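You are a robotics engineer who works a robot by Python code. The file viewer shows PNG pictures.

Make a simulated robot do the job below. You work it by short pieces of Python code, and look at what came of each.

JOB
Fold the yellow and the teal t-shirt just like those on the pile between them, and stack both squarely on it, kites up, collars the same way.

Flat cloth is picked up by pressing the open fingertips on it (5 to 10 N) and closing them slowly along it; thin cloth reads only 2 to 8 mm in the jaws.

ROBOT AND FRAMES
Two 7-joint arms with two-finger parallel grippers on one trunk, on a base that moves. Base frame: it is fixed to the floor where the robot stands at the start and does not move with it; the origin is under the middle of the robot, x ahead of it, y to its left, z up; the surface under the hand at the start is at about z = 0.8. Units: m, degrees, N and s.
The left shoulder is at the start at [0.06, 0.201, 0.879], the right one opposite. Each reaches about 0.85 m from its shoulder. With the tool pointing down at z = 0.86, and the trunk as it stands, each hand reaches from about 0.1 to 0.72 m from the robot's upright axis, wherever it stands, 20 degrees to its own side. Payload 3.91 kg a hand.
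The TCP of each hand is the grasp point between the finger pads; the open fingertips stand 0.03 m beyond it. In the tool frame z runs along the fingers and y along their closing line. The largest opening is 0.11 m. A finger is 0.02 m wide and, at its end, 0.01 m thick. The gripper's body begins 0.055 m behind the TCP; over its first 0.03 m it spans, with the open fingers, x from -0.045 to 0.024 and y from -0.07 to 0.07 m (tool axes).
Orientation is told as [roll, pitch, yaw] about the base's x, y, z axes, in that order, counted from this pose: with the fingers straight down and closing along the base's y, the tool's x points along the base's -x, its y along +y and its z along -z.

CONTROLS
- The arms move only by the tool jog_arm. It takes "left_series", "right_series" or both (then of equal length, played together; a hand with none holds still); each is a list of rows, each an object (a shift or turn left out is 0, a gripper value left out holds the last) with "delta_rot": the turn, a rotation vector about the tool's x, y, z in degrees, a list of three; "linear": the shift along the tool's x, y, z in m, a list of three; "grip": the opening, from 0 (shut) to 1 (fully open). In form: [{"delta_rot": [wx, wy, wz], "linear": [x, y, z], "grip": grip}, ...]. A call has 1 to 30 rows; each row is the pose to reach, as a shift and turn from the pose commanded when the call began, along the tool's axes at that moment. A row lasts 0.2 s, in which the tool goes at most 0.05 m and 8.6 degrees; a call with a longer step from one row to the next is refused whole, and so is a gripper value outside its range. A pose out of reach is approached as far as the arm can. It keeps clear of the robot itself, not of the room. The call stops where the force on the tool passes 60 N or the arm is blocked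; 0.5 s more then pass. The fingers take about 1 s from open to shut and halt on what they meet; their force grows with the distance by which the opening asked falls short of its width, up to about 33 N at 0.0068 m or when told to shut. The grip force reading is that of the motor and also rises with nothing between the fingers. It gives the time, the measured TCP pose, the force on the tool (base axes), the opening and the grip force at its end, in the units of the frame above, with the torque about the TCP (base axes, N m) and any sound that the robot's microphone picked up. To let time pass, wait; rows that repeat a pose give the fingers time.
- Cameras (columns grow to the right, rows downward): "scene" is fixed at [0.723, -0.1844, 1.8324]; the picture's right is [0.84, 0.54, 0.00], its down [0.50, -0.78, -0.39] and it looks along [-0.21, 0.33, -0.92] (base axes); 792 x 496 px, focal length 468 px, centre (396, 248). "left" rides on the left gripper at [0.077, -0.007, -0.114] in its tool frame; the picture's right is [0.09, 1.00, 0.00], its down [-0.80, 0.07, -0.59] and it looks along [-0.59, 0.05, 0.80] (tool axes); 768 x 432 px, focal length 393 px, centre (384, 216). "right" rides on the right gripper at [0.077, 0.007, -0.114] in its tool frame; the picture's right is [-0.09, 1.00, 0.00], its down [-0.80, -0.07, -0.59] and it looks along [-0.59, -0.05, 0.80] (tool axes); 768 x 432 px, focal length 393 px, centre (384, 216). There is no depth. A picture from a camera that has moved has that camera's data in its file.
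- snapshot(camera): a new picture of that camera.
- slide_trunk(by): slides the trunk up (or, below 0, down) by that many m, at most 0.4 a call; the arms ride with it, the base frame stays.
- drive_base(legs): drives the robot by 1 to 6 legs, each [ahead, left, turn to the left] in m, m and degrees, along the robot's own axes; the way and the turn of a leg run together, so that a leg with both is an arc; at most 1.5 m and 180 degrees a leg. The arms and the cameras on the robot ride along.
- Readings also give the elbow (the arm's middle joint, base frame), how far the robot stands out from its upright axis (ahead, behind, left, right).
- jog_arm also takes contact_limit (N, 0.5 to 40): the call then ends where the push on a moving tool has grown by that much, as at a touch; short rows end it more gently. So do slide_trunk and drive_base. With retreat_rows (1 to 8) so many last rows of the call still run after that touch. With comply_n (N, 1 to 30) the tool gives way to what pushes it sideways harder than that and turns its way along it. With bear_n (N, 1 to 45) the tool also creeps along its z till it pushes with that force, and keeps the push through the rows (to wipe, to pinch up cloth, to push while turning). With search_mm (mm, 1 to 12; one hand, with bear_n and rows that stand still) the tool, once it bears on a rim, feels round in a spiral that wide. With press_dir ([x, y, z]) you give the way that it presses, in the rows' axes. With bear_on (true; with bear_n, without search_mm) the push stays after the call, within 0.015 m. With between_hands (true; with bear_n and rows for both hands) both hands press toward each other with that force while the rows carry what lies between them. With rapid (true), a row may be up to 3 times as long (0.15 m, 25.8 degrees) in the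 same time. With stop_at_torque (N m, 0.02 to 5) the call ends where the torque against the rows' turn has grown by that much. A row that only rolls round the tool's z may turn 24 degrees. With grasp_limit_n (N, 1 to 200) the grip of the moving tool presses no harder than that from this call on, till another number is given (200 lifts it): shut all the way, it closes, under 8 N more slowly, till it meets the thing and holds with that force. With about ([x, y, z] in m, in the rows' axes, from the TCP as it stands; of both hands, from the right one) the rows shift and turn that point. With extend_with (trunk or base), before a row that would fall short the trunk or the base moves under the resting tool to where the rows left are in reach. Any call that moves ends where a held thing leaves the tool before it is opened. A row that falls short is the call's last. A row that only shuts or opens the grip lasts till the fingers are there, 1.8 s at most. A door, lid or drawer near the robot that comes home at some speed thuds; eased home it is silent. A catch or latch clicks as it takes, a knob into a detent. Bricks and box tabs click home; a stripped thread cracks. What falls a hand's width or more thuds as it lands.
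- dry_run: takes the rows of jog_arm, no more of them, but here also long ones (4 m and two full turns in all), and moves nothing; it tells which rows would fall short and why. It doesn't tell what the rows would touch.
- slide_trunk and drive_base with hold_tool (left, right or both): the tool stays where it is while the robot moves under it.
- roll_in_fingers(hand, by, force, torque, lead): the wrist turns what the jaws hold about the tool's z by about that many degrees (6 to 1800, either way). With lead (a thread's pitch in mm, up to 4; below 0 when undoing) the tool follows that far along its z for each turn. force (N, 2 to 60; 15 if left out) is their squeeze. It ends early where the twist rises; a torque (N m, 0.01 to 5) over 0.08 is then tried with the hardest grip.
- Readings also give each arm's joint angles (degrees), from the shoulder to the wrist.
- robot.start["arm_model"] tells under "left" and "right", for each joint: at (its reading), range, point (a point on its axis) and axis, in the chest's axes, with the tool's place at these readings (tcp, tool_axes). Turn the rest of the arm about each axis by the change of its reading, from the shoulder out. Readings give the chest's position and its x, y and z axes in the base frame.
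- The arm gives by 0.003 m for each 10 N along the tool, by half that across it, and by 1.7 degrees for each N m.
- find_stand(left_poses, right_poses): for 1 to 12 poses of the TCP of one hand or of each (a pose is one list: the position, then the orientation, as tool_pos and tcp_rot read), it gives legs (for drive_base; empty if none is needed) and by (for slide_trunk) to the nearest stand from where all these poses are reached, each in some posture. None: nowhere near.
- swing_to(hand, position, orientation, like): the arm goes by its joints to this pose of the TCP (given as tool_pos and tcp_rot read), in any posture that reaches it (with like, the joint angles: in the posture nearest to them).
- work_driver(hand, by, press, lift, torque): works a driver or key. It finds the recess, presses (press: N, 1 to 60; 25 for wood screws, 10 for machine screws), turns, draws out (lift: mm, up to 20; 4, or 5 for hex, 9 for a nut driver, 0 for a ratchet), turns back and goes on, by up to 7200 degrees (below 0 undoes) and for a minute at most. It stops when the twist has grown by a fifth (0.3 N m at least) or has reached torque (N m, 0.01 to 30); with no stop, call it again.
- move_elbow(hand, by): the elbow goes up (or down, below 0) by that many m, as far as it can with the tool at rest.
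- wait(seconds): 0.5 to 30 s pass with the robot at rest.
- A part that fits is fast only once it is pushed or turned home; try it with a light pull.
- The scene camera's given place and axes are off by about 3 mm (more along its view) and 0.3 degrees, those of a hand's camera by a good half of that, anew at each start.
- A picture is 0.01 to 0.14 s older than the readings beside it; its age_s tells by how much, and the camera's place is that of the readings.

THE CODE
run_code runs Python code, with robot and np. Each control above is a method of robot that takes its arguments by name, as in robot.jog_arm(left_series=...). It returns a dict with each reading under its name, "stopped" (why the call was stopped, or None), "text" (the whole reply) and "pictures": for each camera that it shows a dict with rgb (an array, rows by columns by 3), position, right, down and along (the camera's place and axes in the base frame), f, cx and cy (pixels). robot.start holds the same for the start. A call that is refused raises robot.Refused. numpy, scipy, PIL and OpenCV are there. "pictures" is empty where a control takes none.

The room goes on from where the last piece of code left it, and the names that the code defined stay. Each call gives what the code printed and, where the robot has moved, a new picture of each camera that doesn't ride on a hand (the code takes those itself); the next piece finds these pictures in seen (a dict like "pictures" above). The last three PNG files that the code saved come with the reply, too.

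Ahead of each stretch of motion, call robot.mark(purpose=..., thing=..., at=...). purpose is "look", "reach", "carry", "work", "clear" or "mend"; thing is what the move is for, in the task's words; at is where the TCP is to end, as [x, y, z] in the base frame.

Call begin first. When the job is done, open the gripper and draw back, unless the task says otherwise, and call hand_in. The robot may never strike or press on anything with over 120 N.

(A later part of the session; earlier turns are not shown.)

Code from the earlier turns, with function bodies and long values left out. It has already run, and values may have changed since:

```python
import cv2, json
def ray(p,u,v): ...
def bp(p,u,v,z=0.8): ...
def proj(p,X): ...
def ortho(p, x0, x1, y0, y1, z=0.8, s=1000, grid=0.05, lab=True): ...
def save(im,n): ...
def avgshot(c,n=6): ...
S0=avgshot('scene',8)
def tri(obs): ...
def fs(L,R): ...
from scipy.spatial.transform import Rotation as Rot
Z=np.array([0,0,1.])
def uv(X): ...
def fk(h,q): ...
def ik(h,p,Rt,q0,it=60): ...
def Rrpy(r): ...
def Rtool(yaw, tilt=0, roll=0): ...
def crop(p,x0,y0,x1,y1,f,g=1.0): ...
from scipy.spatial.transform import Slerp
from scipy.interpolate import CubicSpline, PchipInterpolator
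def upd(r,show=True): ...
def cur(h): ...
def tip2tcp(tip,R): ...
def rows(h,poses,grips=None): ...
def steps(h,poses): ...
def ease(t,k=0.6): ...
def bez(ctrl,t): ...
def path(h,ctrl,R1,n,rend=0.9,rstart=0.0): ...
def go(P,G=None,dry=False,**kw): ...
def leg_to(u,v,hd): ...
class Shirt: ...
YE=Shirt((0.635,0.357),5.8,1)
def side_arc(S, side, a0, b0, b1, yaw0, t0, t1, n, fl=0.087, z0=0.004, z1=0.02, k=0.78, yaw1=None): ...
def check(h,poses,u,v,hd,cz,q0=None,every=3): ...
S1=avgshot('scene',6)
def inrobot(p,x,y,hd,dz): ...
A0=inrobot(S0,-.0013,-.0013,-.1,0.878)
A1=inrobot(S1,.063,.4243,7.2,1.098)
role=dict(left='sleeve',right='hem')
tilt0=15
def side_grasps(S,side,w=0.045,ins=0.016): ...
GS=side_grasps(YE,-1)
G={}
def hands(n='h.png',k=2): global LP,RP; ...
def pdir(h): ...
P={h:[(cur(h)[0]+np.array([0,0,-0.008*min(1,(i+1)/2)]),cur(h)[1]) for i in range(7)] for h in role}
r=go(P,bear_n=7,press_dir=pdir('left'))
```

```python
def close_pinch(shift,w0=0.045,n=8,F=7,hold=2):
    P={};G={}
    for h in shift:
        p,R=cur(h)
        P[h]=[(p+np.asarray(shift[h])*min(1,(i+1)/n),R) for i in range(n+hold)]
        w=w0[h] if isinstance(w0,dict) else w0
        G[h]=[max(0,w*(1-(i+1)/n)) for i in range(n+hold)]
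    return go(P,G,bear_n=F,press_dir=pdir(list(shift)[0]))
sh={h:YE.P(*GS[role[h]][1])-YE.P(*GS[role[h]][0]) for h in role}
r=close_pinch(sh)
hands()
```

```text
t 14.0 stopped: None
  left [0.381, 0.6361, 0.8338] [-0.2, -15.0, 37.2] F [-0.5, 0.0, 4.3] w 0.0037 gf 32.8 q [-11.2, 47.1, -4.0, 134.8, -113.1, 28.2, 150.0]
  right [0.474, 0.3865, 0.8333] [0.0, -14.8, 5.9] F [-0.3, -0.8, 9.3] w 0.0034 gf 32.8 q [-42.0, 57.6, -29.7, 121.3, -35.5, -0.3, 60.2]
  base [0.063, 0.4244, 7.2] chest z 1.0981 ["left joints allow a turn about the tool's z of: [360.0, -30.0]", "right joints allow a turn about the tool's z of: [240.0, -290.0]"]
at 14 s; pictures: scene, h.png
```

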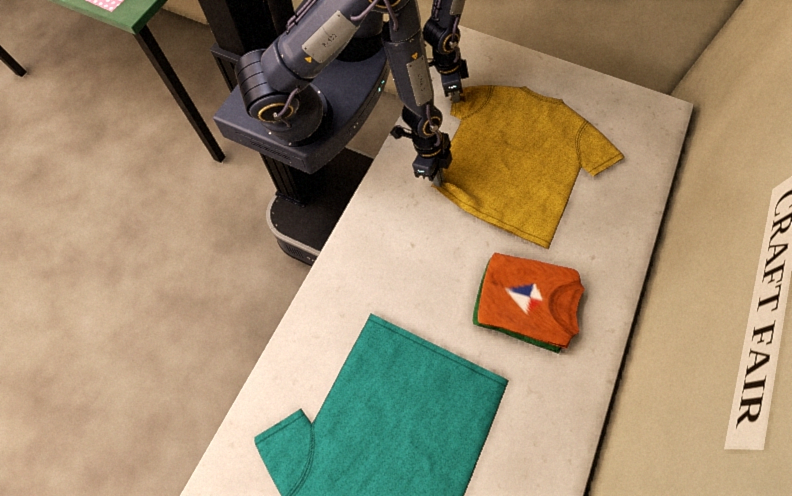

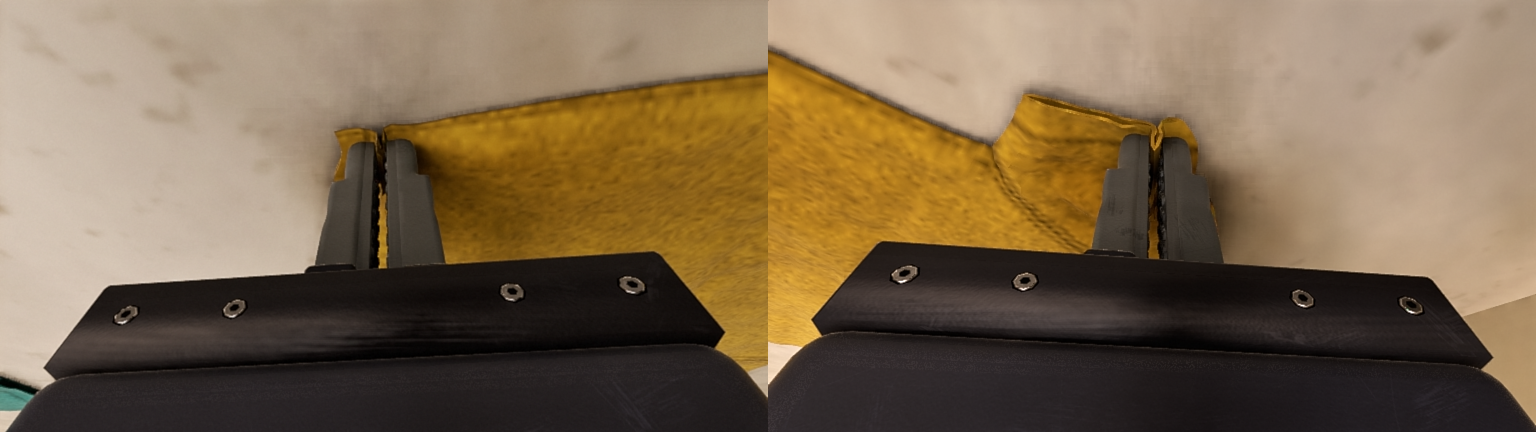

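```python
def sortho(p,S,a0=-0.3,a1=0.3,b0=-0.06,b1=0.5,z=0.803,s=1600,grid=0.02):
    # shirt-frame view: up=+a (far), left = robot's left
    H=int((a1-a0)*s);W=int((b1-b0)*s)
    A=a1-(np.arange(H)+.5)/s; B=(b1-(np.arange(W)+.5)/s) if S.sg>0 else (b0+(np.arange(W)+.5)/s)
    X=S.O+A[:,None,None]*S.a+B[None,:,None]*S.b; X[...,2]=z
    q=proj(p,X).astype(np.float32)-0.5
    im=np.ascontiguousarray(cv2.remap(p['rgb'],q[...,0],q[...,1],cv2.INTER_CUBIC)); ov=im.copy()
    col=lambda b:int(((b1-b) if S.sg>0 else (b-b0))*s)
    As=np.arange(np.ceil(a0/grid-1e-6)*grid,a1,grid);Bs=np.arange(np.ceil(b0/grid-1e-6)*grid,b1,grid)
    for a in As: cv2.line(ov,(0,int((a1-a)*s)),(W,int((a1-a)*s)),(0,0,255),1)
    for b in Bs: cv2.line(ov,(col(b),0),(col(b),H),(0,0,255),1)
    im=cv2.addWeighted(ov,.2,im,.8,0)
    for a in As: cv2.putText(im,'%d'%round(a*100),(2,int((a1-a)*s)+4),0,.42,(0,0,200),1)
    for b in Bs: cv2.putText(im,'%d'%round(b*100),(col(b)-8,12),0,.42,(0,0,200),1)
    return im
S2=avgshot('scene',5)
save(np.hstack([sortho(S1,YE),sortho(S2,YE)]),'o.png')
```

```text
at 14 s; pictures: o.png
```

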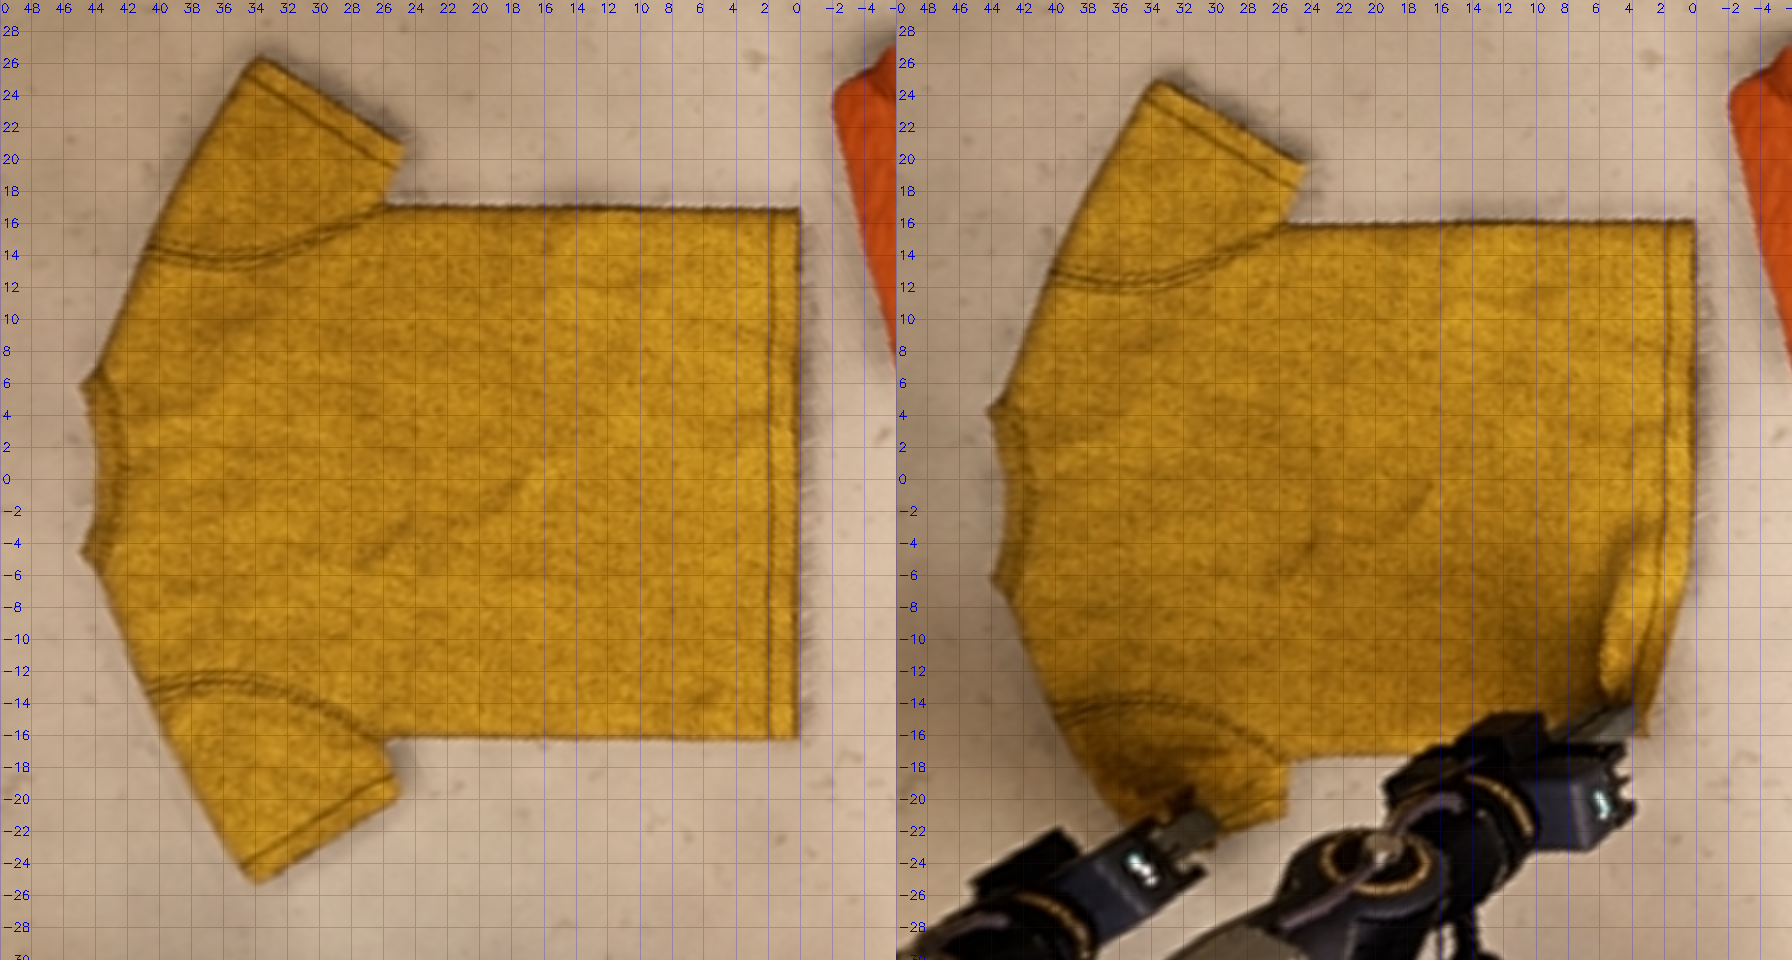

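```python
def tip(h): p,R=cur(h); return p+0.03*R[:,2]
def arc(h,tip1,yaw0,yaw1,t0,t1,n,k=0.78,H=None):
    t_0=tip(h); d=np.asarray(tip1)-t_0; r=np.linalg.norm(d[:2])/2; out=[]
    if H is None: H=k*r
    for i in range(1,n+1):
        e=ease(i/n,0.5); ph=np.pi*e; s=(1-np.cos(ph))/2
        R=Rtool(yaw0+(yaw1-yaw0)*e,t0+(t1-t0)*e)
        t=t_0+d*[s,s,e]+Z*H*np.sin(ph)
        out.append((tip2tcp(t,R),R))
    return out
print({h:YE.ab(tip(h)) for h in role})
n=18
P=dict(left=arc('left',YE.P(0.016,0.303,0.028),37.2,5.8-25,15,-25,n),
       right=arc('right',YE.P(-0.038,0.045,0.026),5.8,5.8,15,-30,n))
r=go(P,dry=True)
if 'every row' in r['text']:
    robot.mark(purpose='work',thing='yellow t-shirt, fold near side in',at=P['left'][-1][0].tolist())
    r=go(P); hands(); S2=avgshot('scene',4); save(sortho(S2,YE),'o.png')
```

```text
{'left': array([-0.218,  0.307]), 'right': array([-0.15 ,  0.046])}
{'left': [0.028, 4.922], 'right': [0.014, 3.204]}
every row is in reach
t 18.2 stopped: None
  left [0.6327, 0.6563, 0.8533] [0.1, 25.1, -19.1] F [-0.4, -0.2, -0.1] w 0.0037 gf 33.4 q [-0.6, 80.7, 15.5, 36.3, -41.3, 94.2, -6.6]
  right [0.6078, 0.3991, 0.8501] [0.0, 29.9, 5.8] F [-0.1, 0.5, -0.1] w 0.0032 gf 33.5 q [-6.3, 76.4, 3.2, 49.0, -15.6, 87.9, 19.8]
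  base [0.063, 0.4244, 7.2] chest z 1.098 ["left joints allow a turn about the tool's z of: [170.0, -190.0]", "right joints allow a turn about the tool's z of: [170.0, -210.0]"]
at 18 s; pictures: scene, h.png, o.png
```

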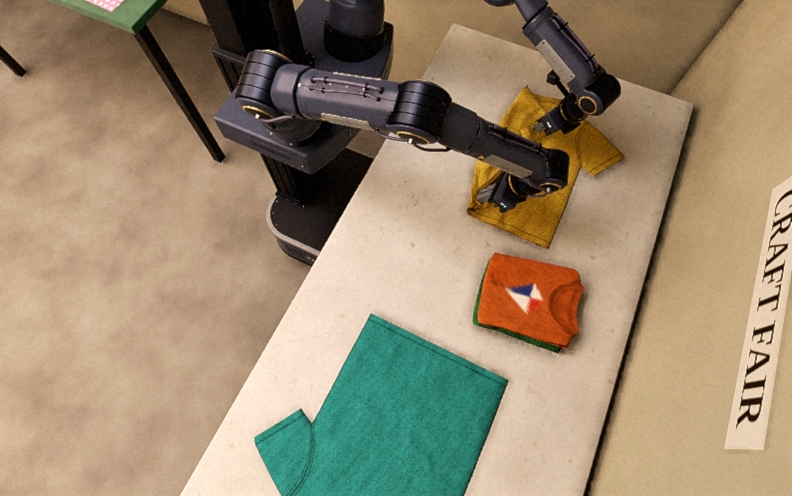

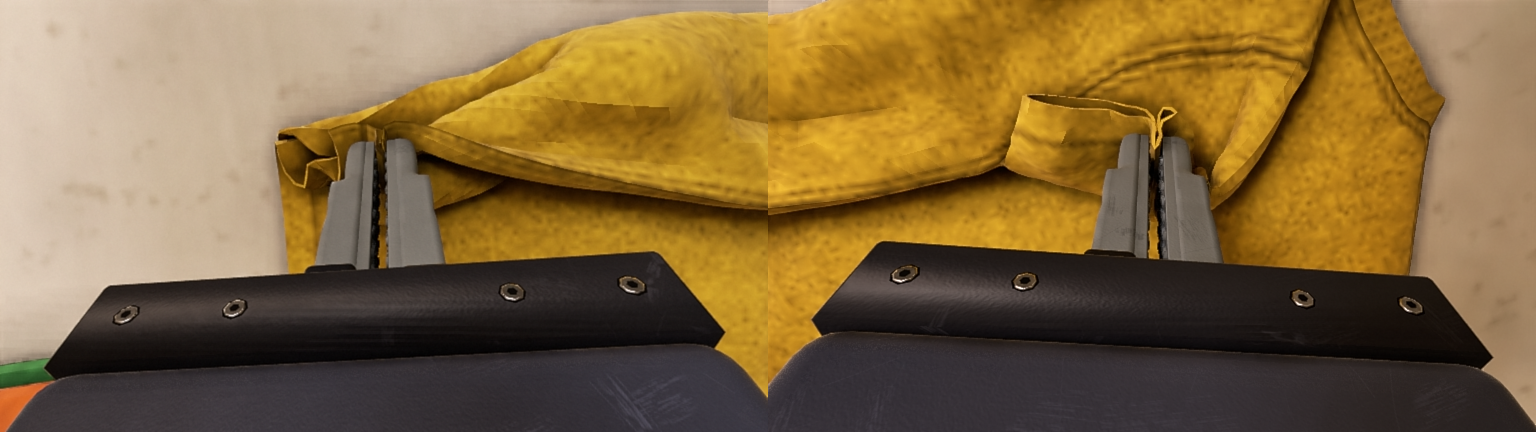

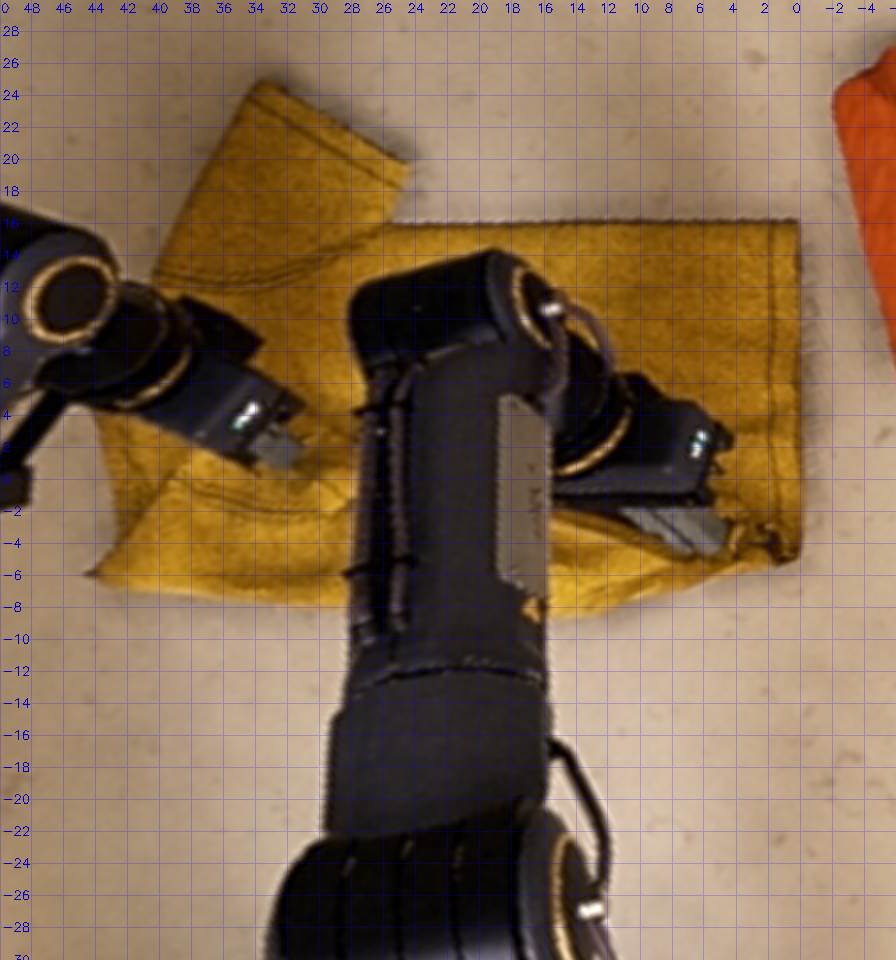

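```python
save(np.hstack([sortho(p,YE,-0.16,0.12,-0.04,0.48,z=0.815,s=1800) for p in (LP,RP)]),'o.png')
save(np.vstack([crop(LP,100,0,700,280,3,.8),crop(RP,168,0,768,280,3,.8)]),'z1.png')
```

```text
at 18 s; pictures: o.png, z1.png
```

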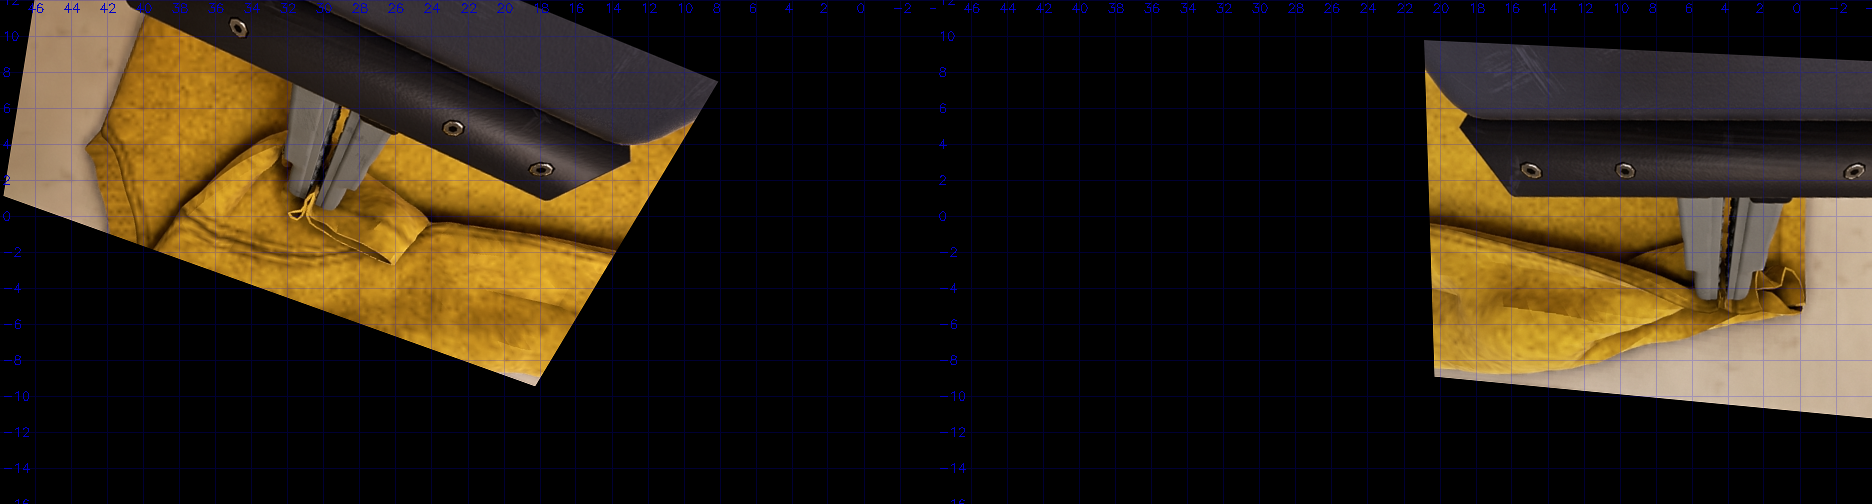

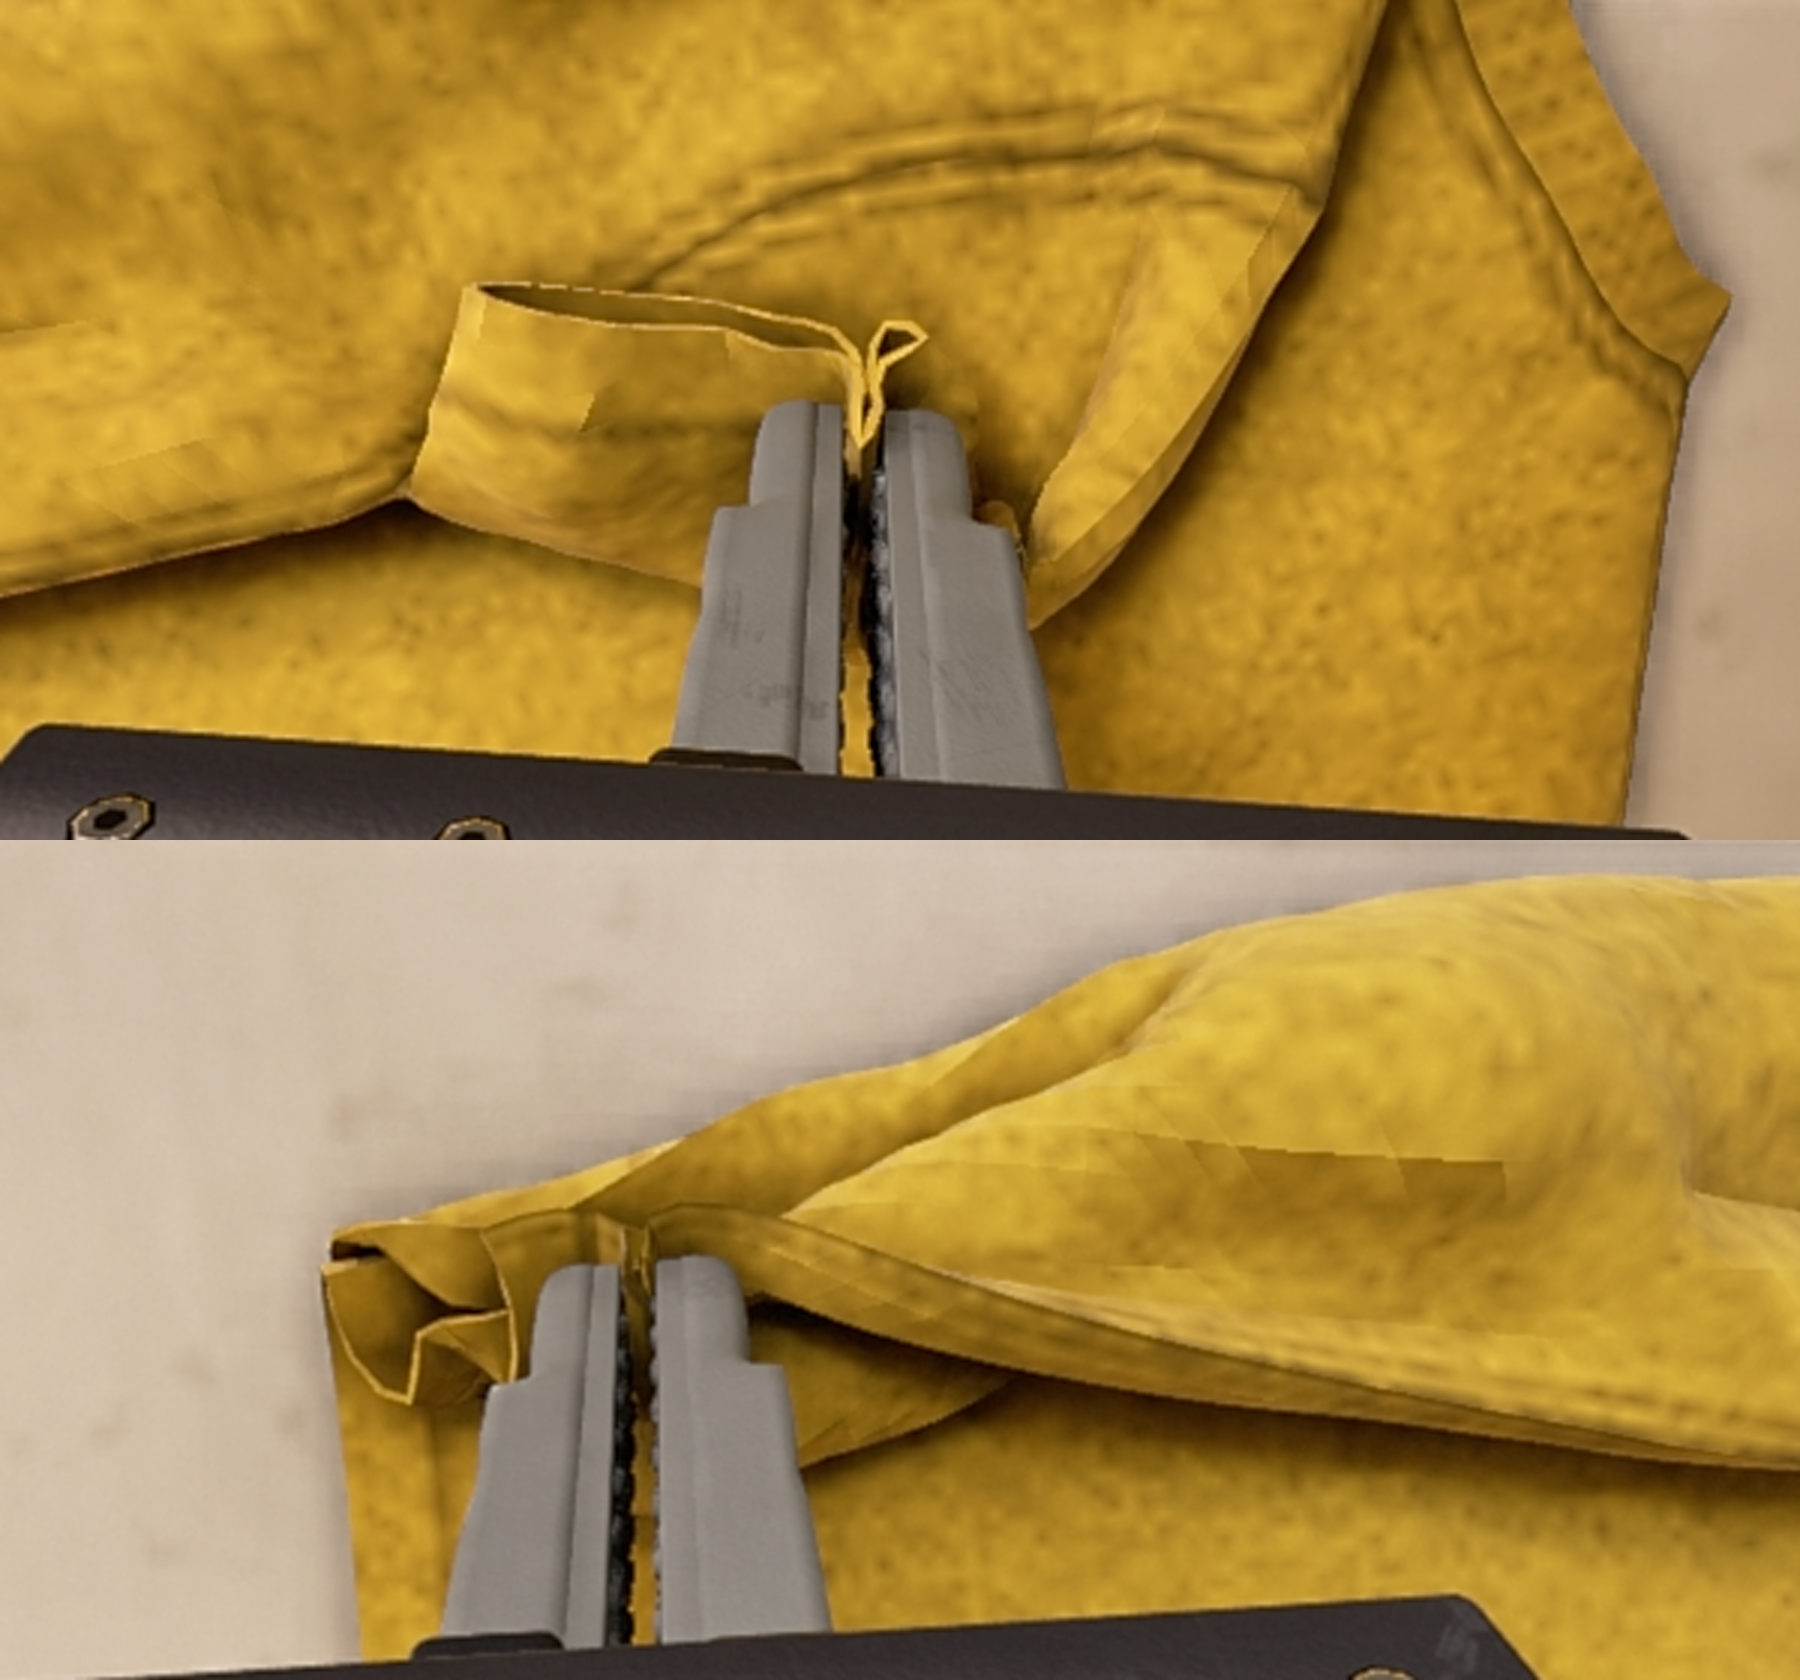

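```python
robot.mark(purpose='work',thing='yellow t-shirt, fold near side in',at=cur('left')[0].tolist())
upd(robot.slide_trunk(by=0.04,hold_tool='both'))
lg=leg_to(-0.075,0.465,7.2); print(lg)
upd(robot.drive_base(legs=[lg],hold_tool='both'))
def tipmove(h,tip1,R1,n,lift=0.0):
    t0=tip(h);R0_=cur(h)[1]; sl=Slerp([0,1],Rot.from_matrix([R0_,R1])); out=[]
    for i in range(1,n+1):
        e=ease(i/n,0.5); R=sl(e).as_matrix(); t=t0+(np.asarray(tip1)-t0)*e+Z*lift*np.sin(np.pi*e)
        out.append((tip2tcp(t,R),R))
    return out
P=dict(left=tipmove('left',YE.P(-0.005,0.308,0.052),Rtool(5.8-25,-62),9),
       right=tipmove('right',YE.P(-0.055,0.045,0.048),Rtool(5.8,-68),9))
r=go(P,dry=True)
```

```text
t 19.5 stopped: None
  left [0.6336, 0.6564, 0.8527] [0.1, 25.0, -19.1] F [0.1, 0.1, -0.1] w 0.0037 gf 33.1 q [0.5, 85.5, 16.4, 33.1, -43.2, 92.4, -6.9]
  right [0.6078, 0.3993, 0.8498] [0.0, 29.8, 5.8] F [-0.2, 0.4, 0.1] w 0.0032 gf 33.2 q [-4.9, 80.9, 3.8, 46.6, -17.0, 85.6, 19.5]
  base [0.063, 0.4244, 7.2] chest z 1.1353 []
[0.15510391455371175, 0.007451478103312977, 0.0]
t 23.6 stopped: None
  left [0.6361, 0.6545, 0.8533] [0.1, 25.0, -19.3] F [-0.2, 0.1, -0.4] w 0.0037 gf 32.8 q [4.5, 65.0, 15.7, 86.6, -44.5, 68.2, 15.5]
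  right [0.6097, 0.3977, 0.8506] [0.0, 29.8, 5.6] F [0.1, 0.2, -0.2] w 0.0032 gf 33.0 q [-5.9, 63.5, 2.3, 93.1, -17.6, 57.6, 28.3]
  base [0.2174, 0.451, 6.8] chest z 1.1374 []
{'left': [0.002, 5.268], 'right': [0.001, 5.439]}
every row is in reach
at 24 s; pictures: scene
```

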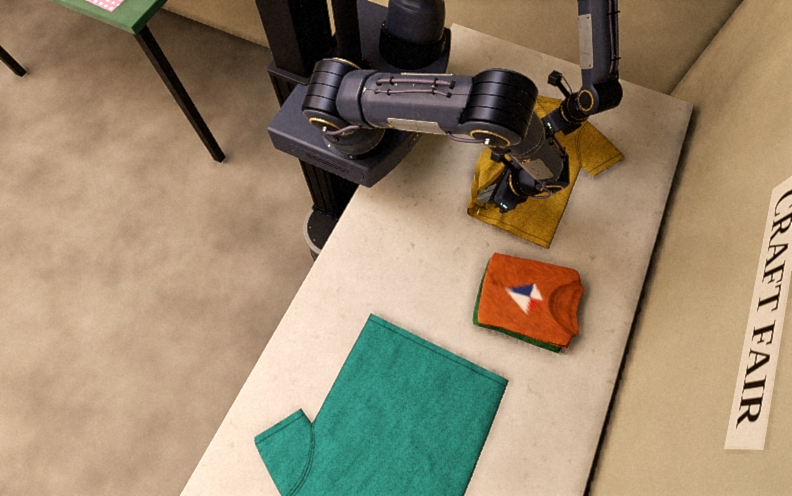

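```python
r=go(P); hands(); S2=avgshot('scene',4); save(sortho(S2,YE),'o.png')
```

```text
t 25.8 stopped: None
  left [0.6245, 0.654, 0.8656] [-0.1, 62.1, -19.2] F [-0.5, -0.2, -0.7] w 0.0037 gf 33.5 q [-1.4, 84.4, 10.4, 57.1, -34.9, 109.8, 6.6]
  right [0.6036, 0.3991, 0.8592] [0.5, 67.8, 6.3] F [-0.2, 0.2, -0.5] w 0.0032 gf 32.8 q [-0.5, 83.2, 4.4, 64.0, -7.3, 101.8, 21.8]
  base [0.2173, 0.4511, 6.8] chest z 1.1374 ["left joints allow a turn about the tool's z of: [180.0, -210.0]", "right joints allow a turn about the tool's z of: [180.0, -220.0]"]
at 26 s; pictures: scene, h.png, o.png
```

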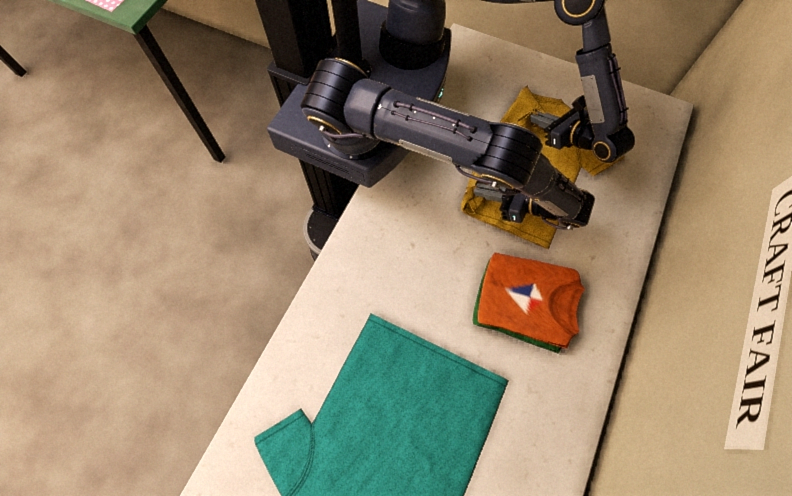

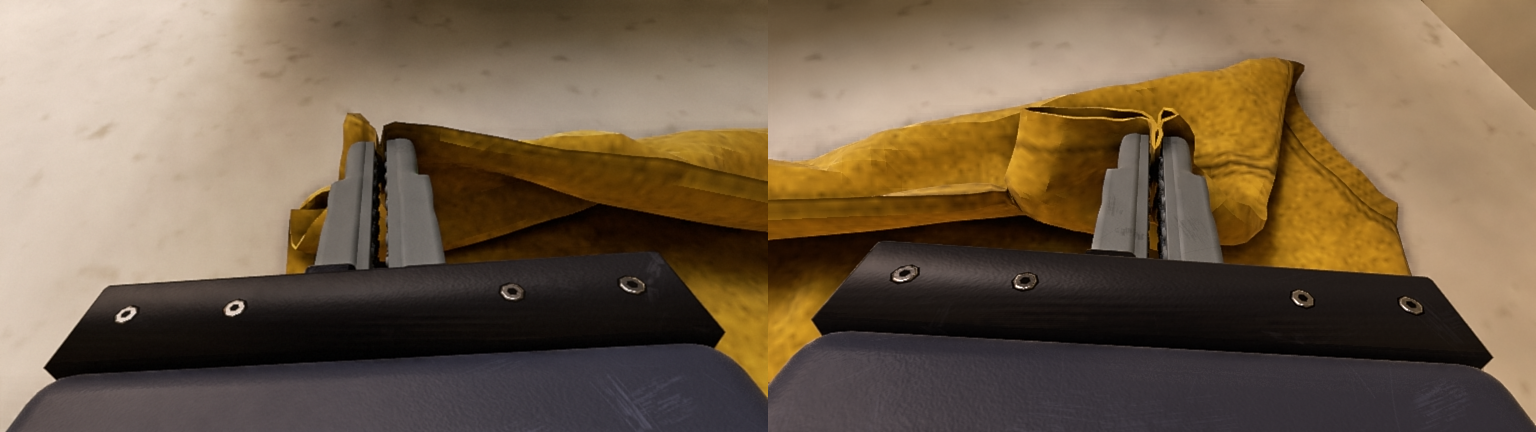

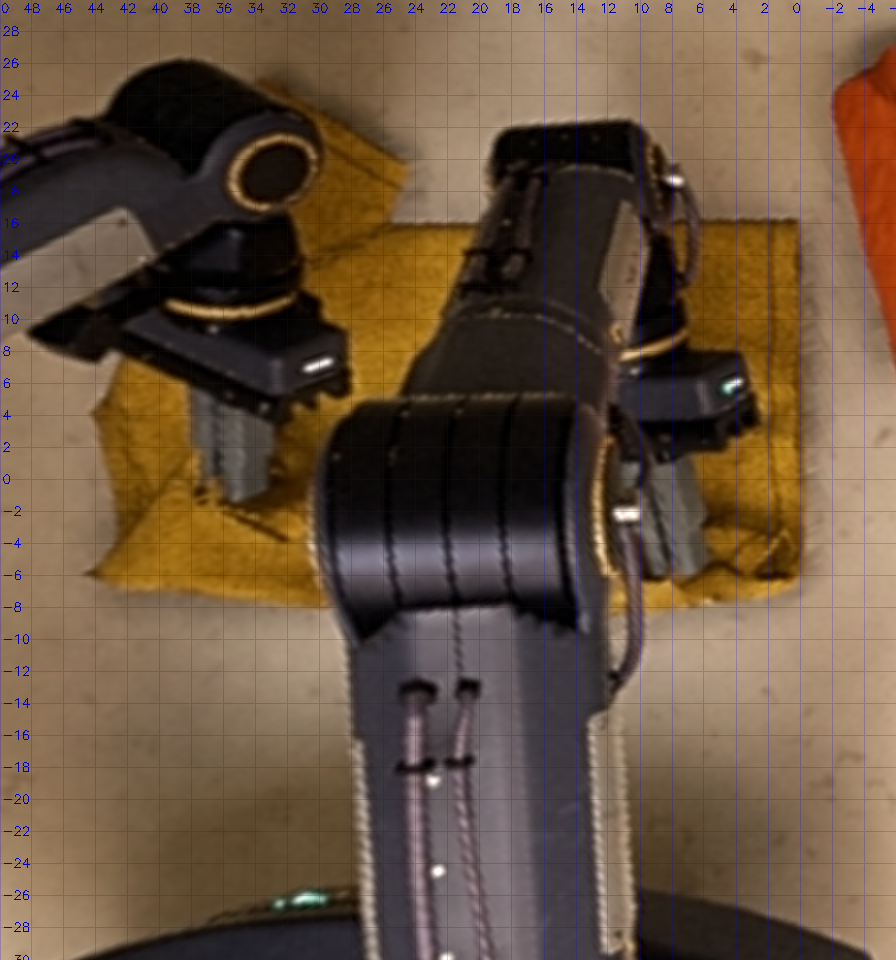

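```python
P=dict(left=tipmove('left',YE.P(-0.135,0.312,0.105),Rtool(5.8-5,-58),9,lift=0.02),
       right=tipmove('right',YE.P(-0.122,0.04,0.054),Rtool(5.8,-62),9,lift=0.005))
r=go(P,dry=True)
if 'every row' in r['text']:
    robot.mark(purpose='mend',thing='yellow t-shirt, near fold line',at=P['left'][-1][0].tolist())
    r=go(P); hands(); S2=avgshot('scene',4); save(sortho(S2,YE),'o.png')
```

```text
{'left': [0.021, 2.894], 'right': [0.01, 0.826]}
every row is in reach
t 28.3 stopped: None
  left [0.4939, 0.6542, 0.921] [0.1, 57.9, 0.9] F [-0.2, -0.2, -0.7] w 0.0037 gf 33.7 q [8.0, 60.5, 12.6, 98.3, -22.1, 86.1, 25.4]
  right [0.5365, 0.3873, 0.8685] [-0.5, 62.4, 5.2] F [0.0, 0.7, -0.6] w 0.0032 gf 33.6 q [-1.2, 73.3, 4.1, 86.9, -8.0, 83.8, 24.1]
  base [0.2173, 0.4511, 6.8] chest z 1.1382 ["left joints allow a turn about the tool's z of: [230.0, -230.0]", "right joints allow a turn about the tool's z of: [200.0, -240.0]"]
at 28 s; pictures: scene, h.png, o.png
```

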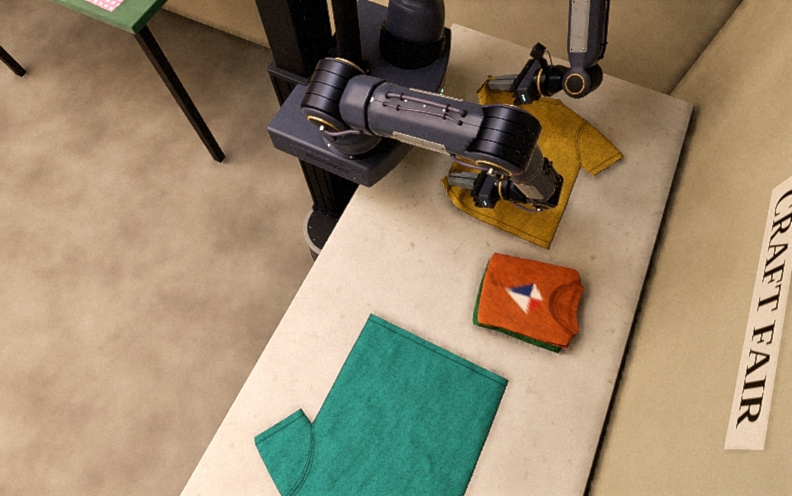

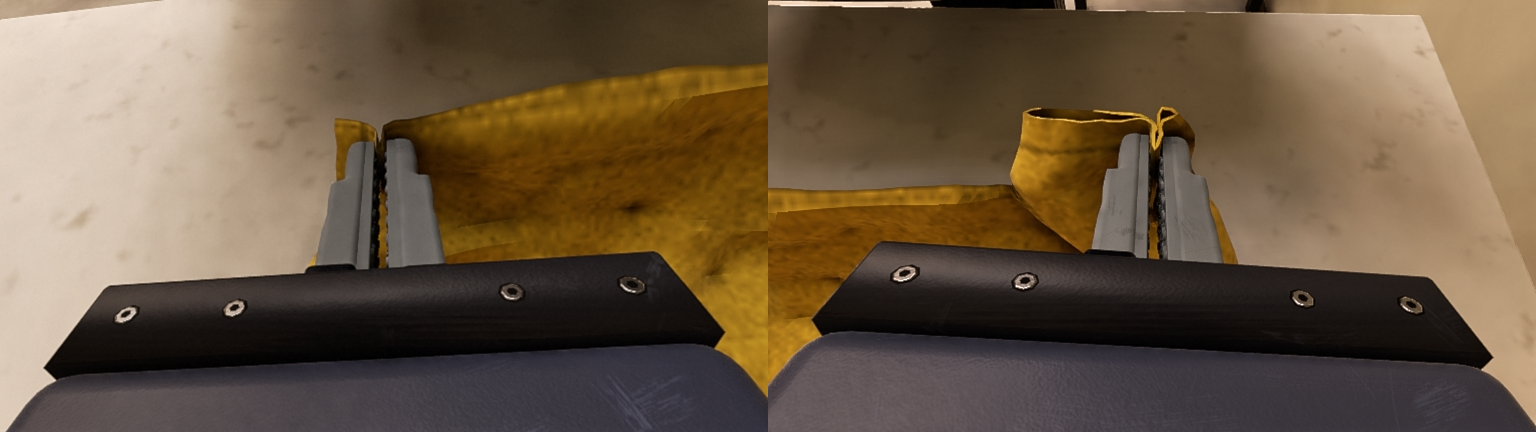

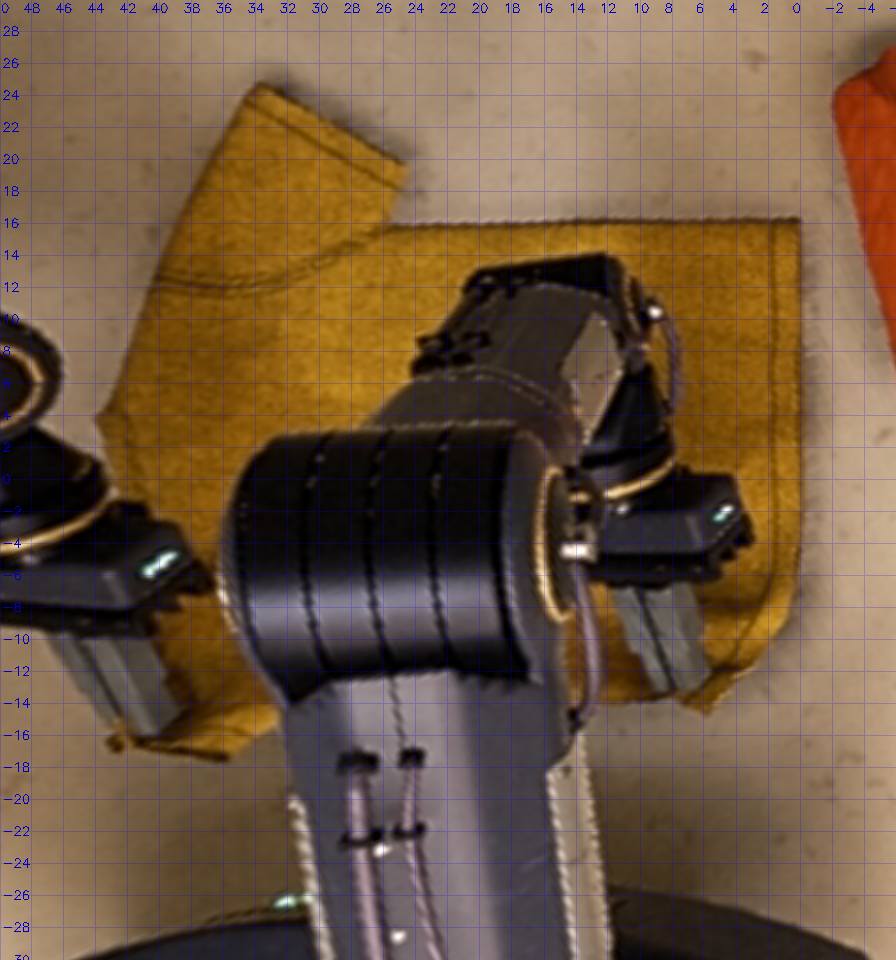

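```python
P=dict(left=tipmove('left',YE.P(-0.032,0.314,0.046),Rtool(5.8-22,-66),11,lift=0.018),
       right=tipmove('right',YE.P(-0.074,0.046,0.042),Rtool(5.8-5,-72),11,lift=0.004))
r=go(P,dry=True)
if 'every row' in r['text']:
    robot.mark(purpose='work',thing='yellow t-shirt, fold near side in',at=P['left'][-1][0].tolist())
    r=go(P); hands(); S2=avgshot('scene',4); save(sortho(S2,YE),'o.png')
```

```text
{'left': [0.015, 2.196], 'right': [0.006, 1.255]}
every row is in reach
t 31.0 stopped: None
  left [0.5975, 0.6579, 0.8581] [-0.2, 66.0, -16.3] F [-0.8, -0.4, -0.6] w 0.0037 gf 32.9 q [0.8, 84.6, 10.0, 61.2, -32.7, 109.1, 9.9]
  right [0.5851, 0.3956, 0.8515] [0.3, 71.7, 1.4] F [-0.2, 0.4, -0.4] w 0.0032 gf 33.0 q [2.0, 83.9, 3.9, 66.7, -3.9, 100.3, 23.1]
  base [0.2173, 0.4511, 6.8] chest z 1.1377 ["left joints allow a turn about the tool's z of: [190.0, -210.0]", "right joints allow a turn about the tool's z of: [180.0, -220.0]"]
at 32 s; pictures: scene, h.png, o.png
```

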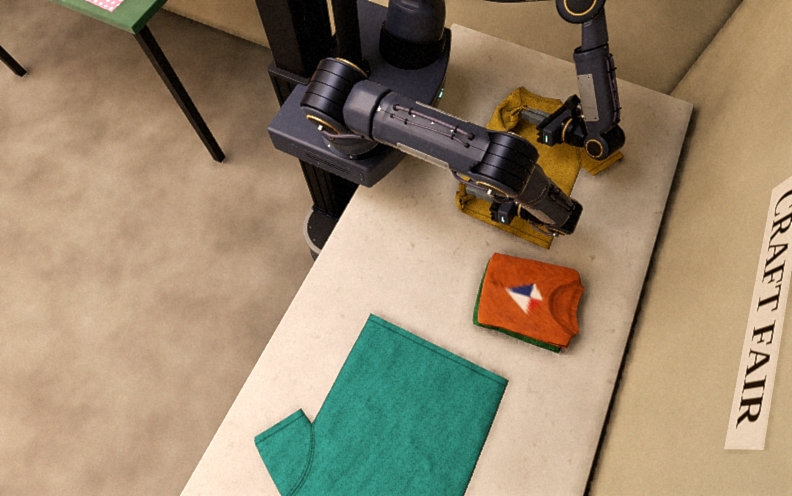

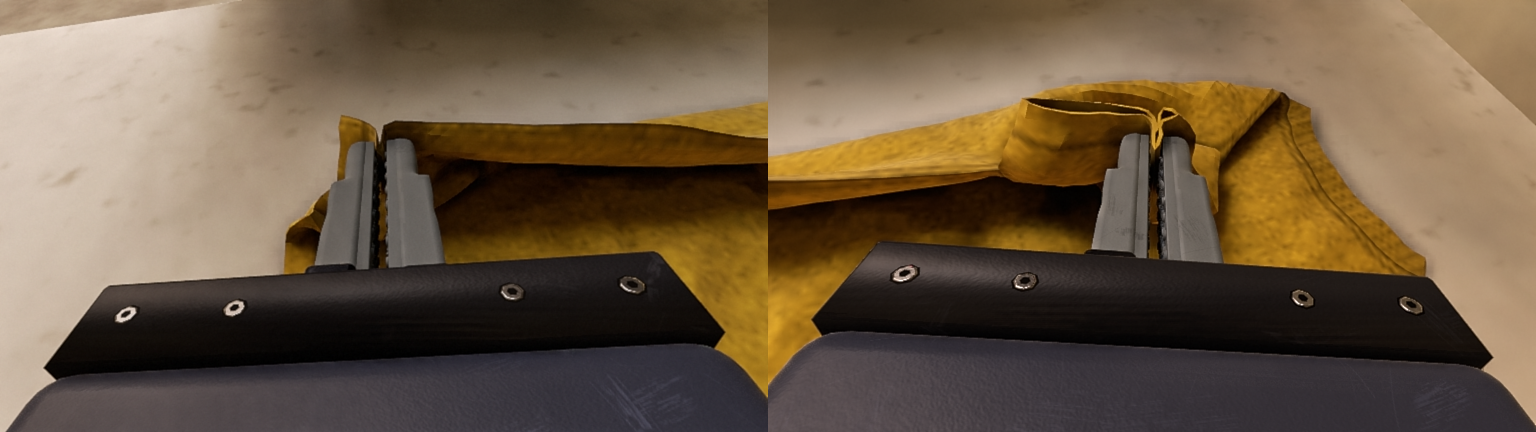

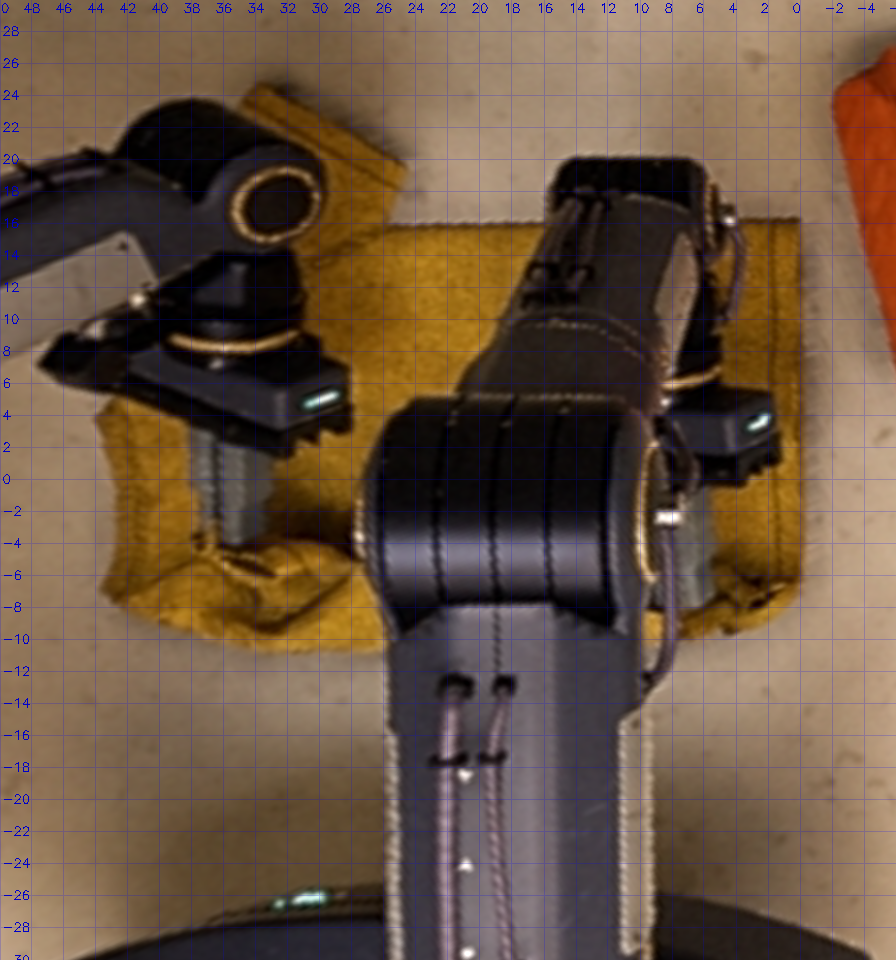

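```python
def tippath(h,wps,n_each):
    # wps: list of (tip,R); piecewise with n_each rows, smooth via pchip
    ts=np.r_[0,np.cumsum(n_each)]; tp=np.array([tip(h)]+[w[0] for w in wps]); Rs=Rot.from_matrix([cur(h)[1]]+[w[1] for w in wps])
    f=PchipInterpolator(ts,tp); sl=Slerp(ts,Rs); out=[]
    for i in range(1,ts[-1]+1):
        R=sl(i).as_matrix(); out.append((tip2tcp(f(i),R),R))
    return out
Rl=cur('left')[1]
P=dict(left=tippath('left',[(YE.P(-0.018,0.31,0.043),Rl),(YE.P(0.012,0.308,0.045),Rl),(YE.P(0.05,0.308,0.085),Rtool(5.8-25,-42))],[2,4,4]))
G=dict(left=[0,0.012,0.025,0.04,0.045,0.045,0.045,0.045,0.045,0.045])
r=go(P,G,dry=True)
if 'every row' in r['text']:
    robot.mark(purpose='clear',thing='yellow t-shirt, near sleeve',at=P['left'][-1][0].tolist())
    r=go(P,G); hands(); S2=avgshot('scene',4); save(sortho(S2,YE),'o.png')
```

```text
{'left': [0.018, 6.048]}
every row is in reach
t 34.1 stopped: None
  left [0.6726, 0.662, 0.9075] [0.0, 41.8, -19.5] F [-0.3, -0.3, -0.3] w 0.0452 gf 0.1 q [-9.2, 70.8, -2.6, 63.7, -24.6, 92.4, -2.1]
  right [0.585, 0.3955, 0.8515] [0.2, 71.7, 1.3] F [-0.1, 0.3, -0.3] w 0.0032 gf 33.1 q [1.9, 83.9, 3.9, 66.7, -3.9, 100.3, 23.2]
  base [0.2173, 0.4511, 6.8] chest z 1.1376 ["left joints allow a turn about the tool's z of: [190.0, -220.0]"]
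at 34 s; pictures: scene, h.png, o.png
```

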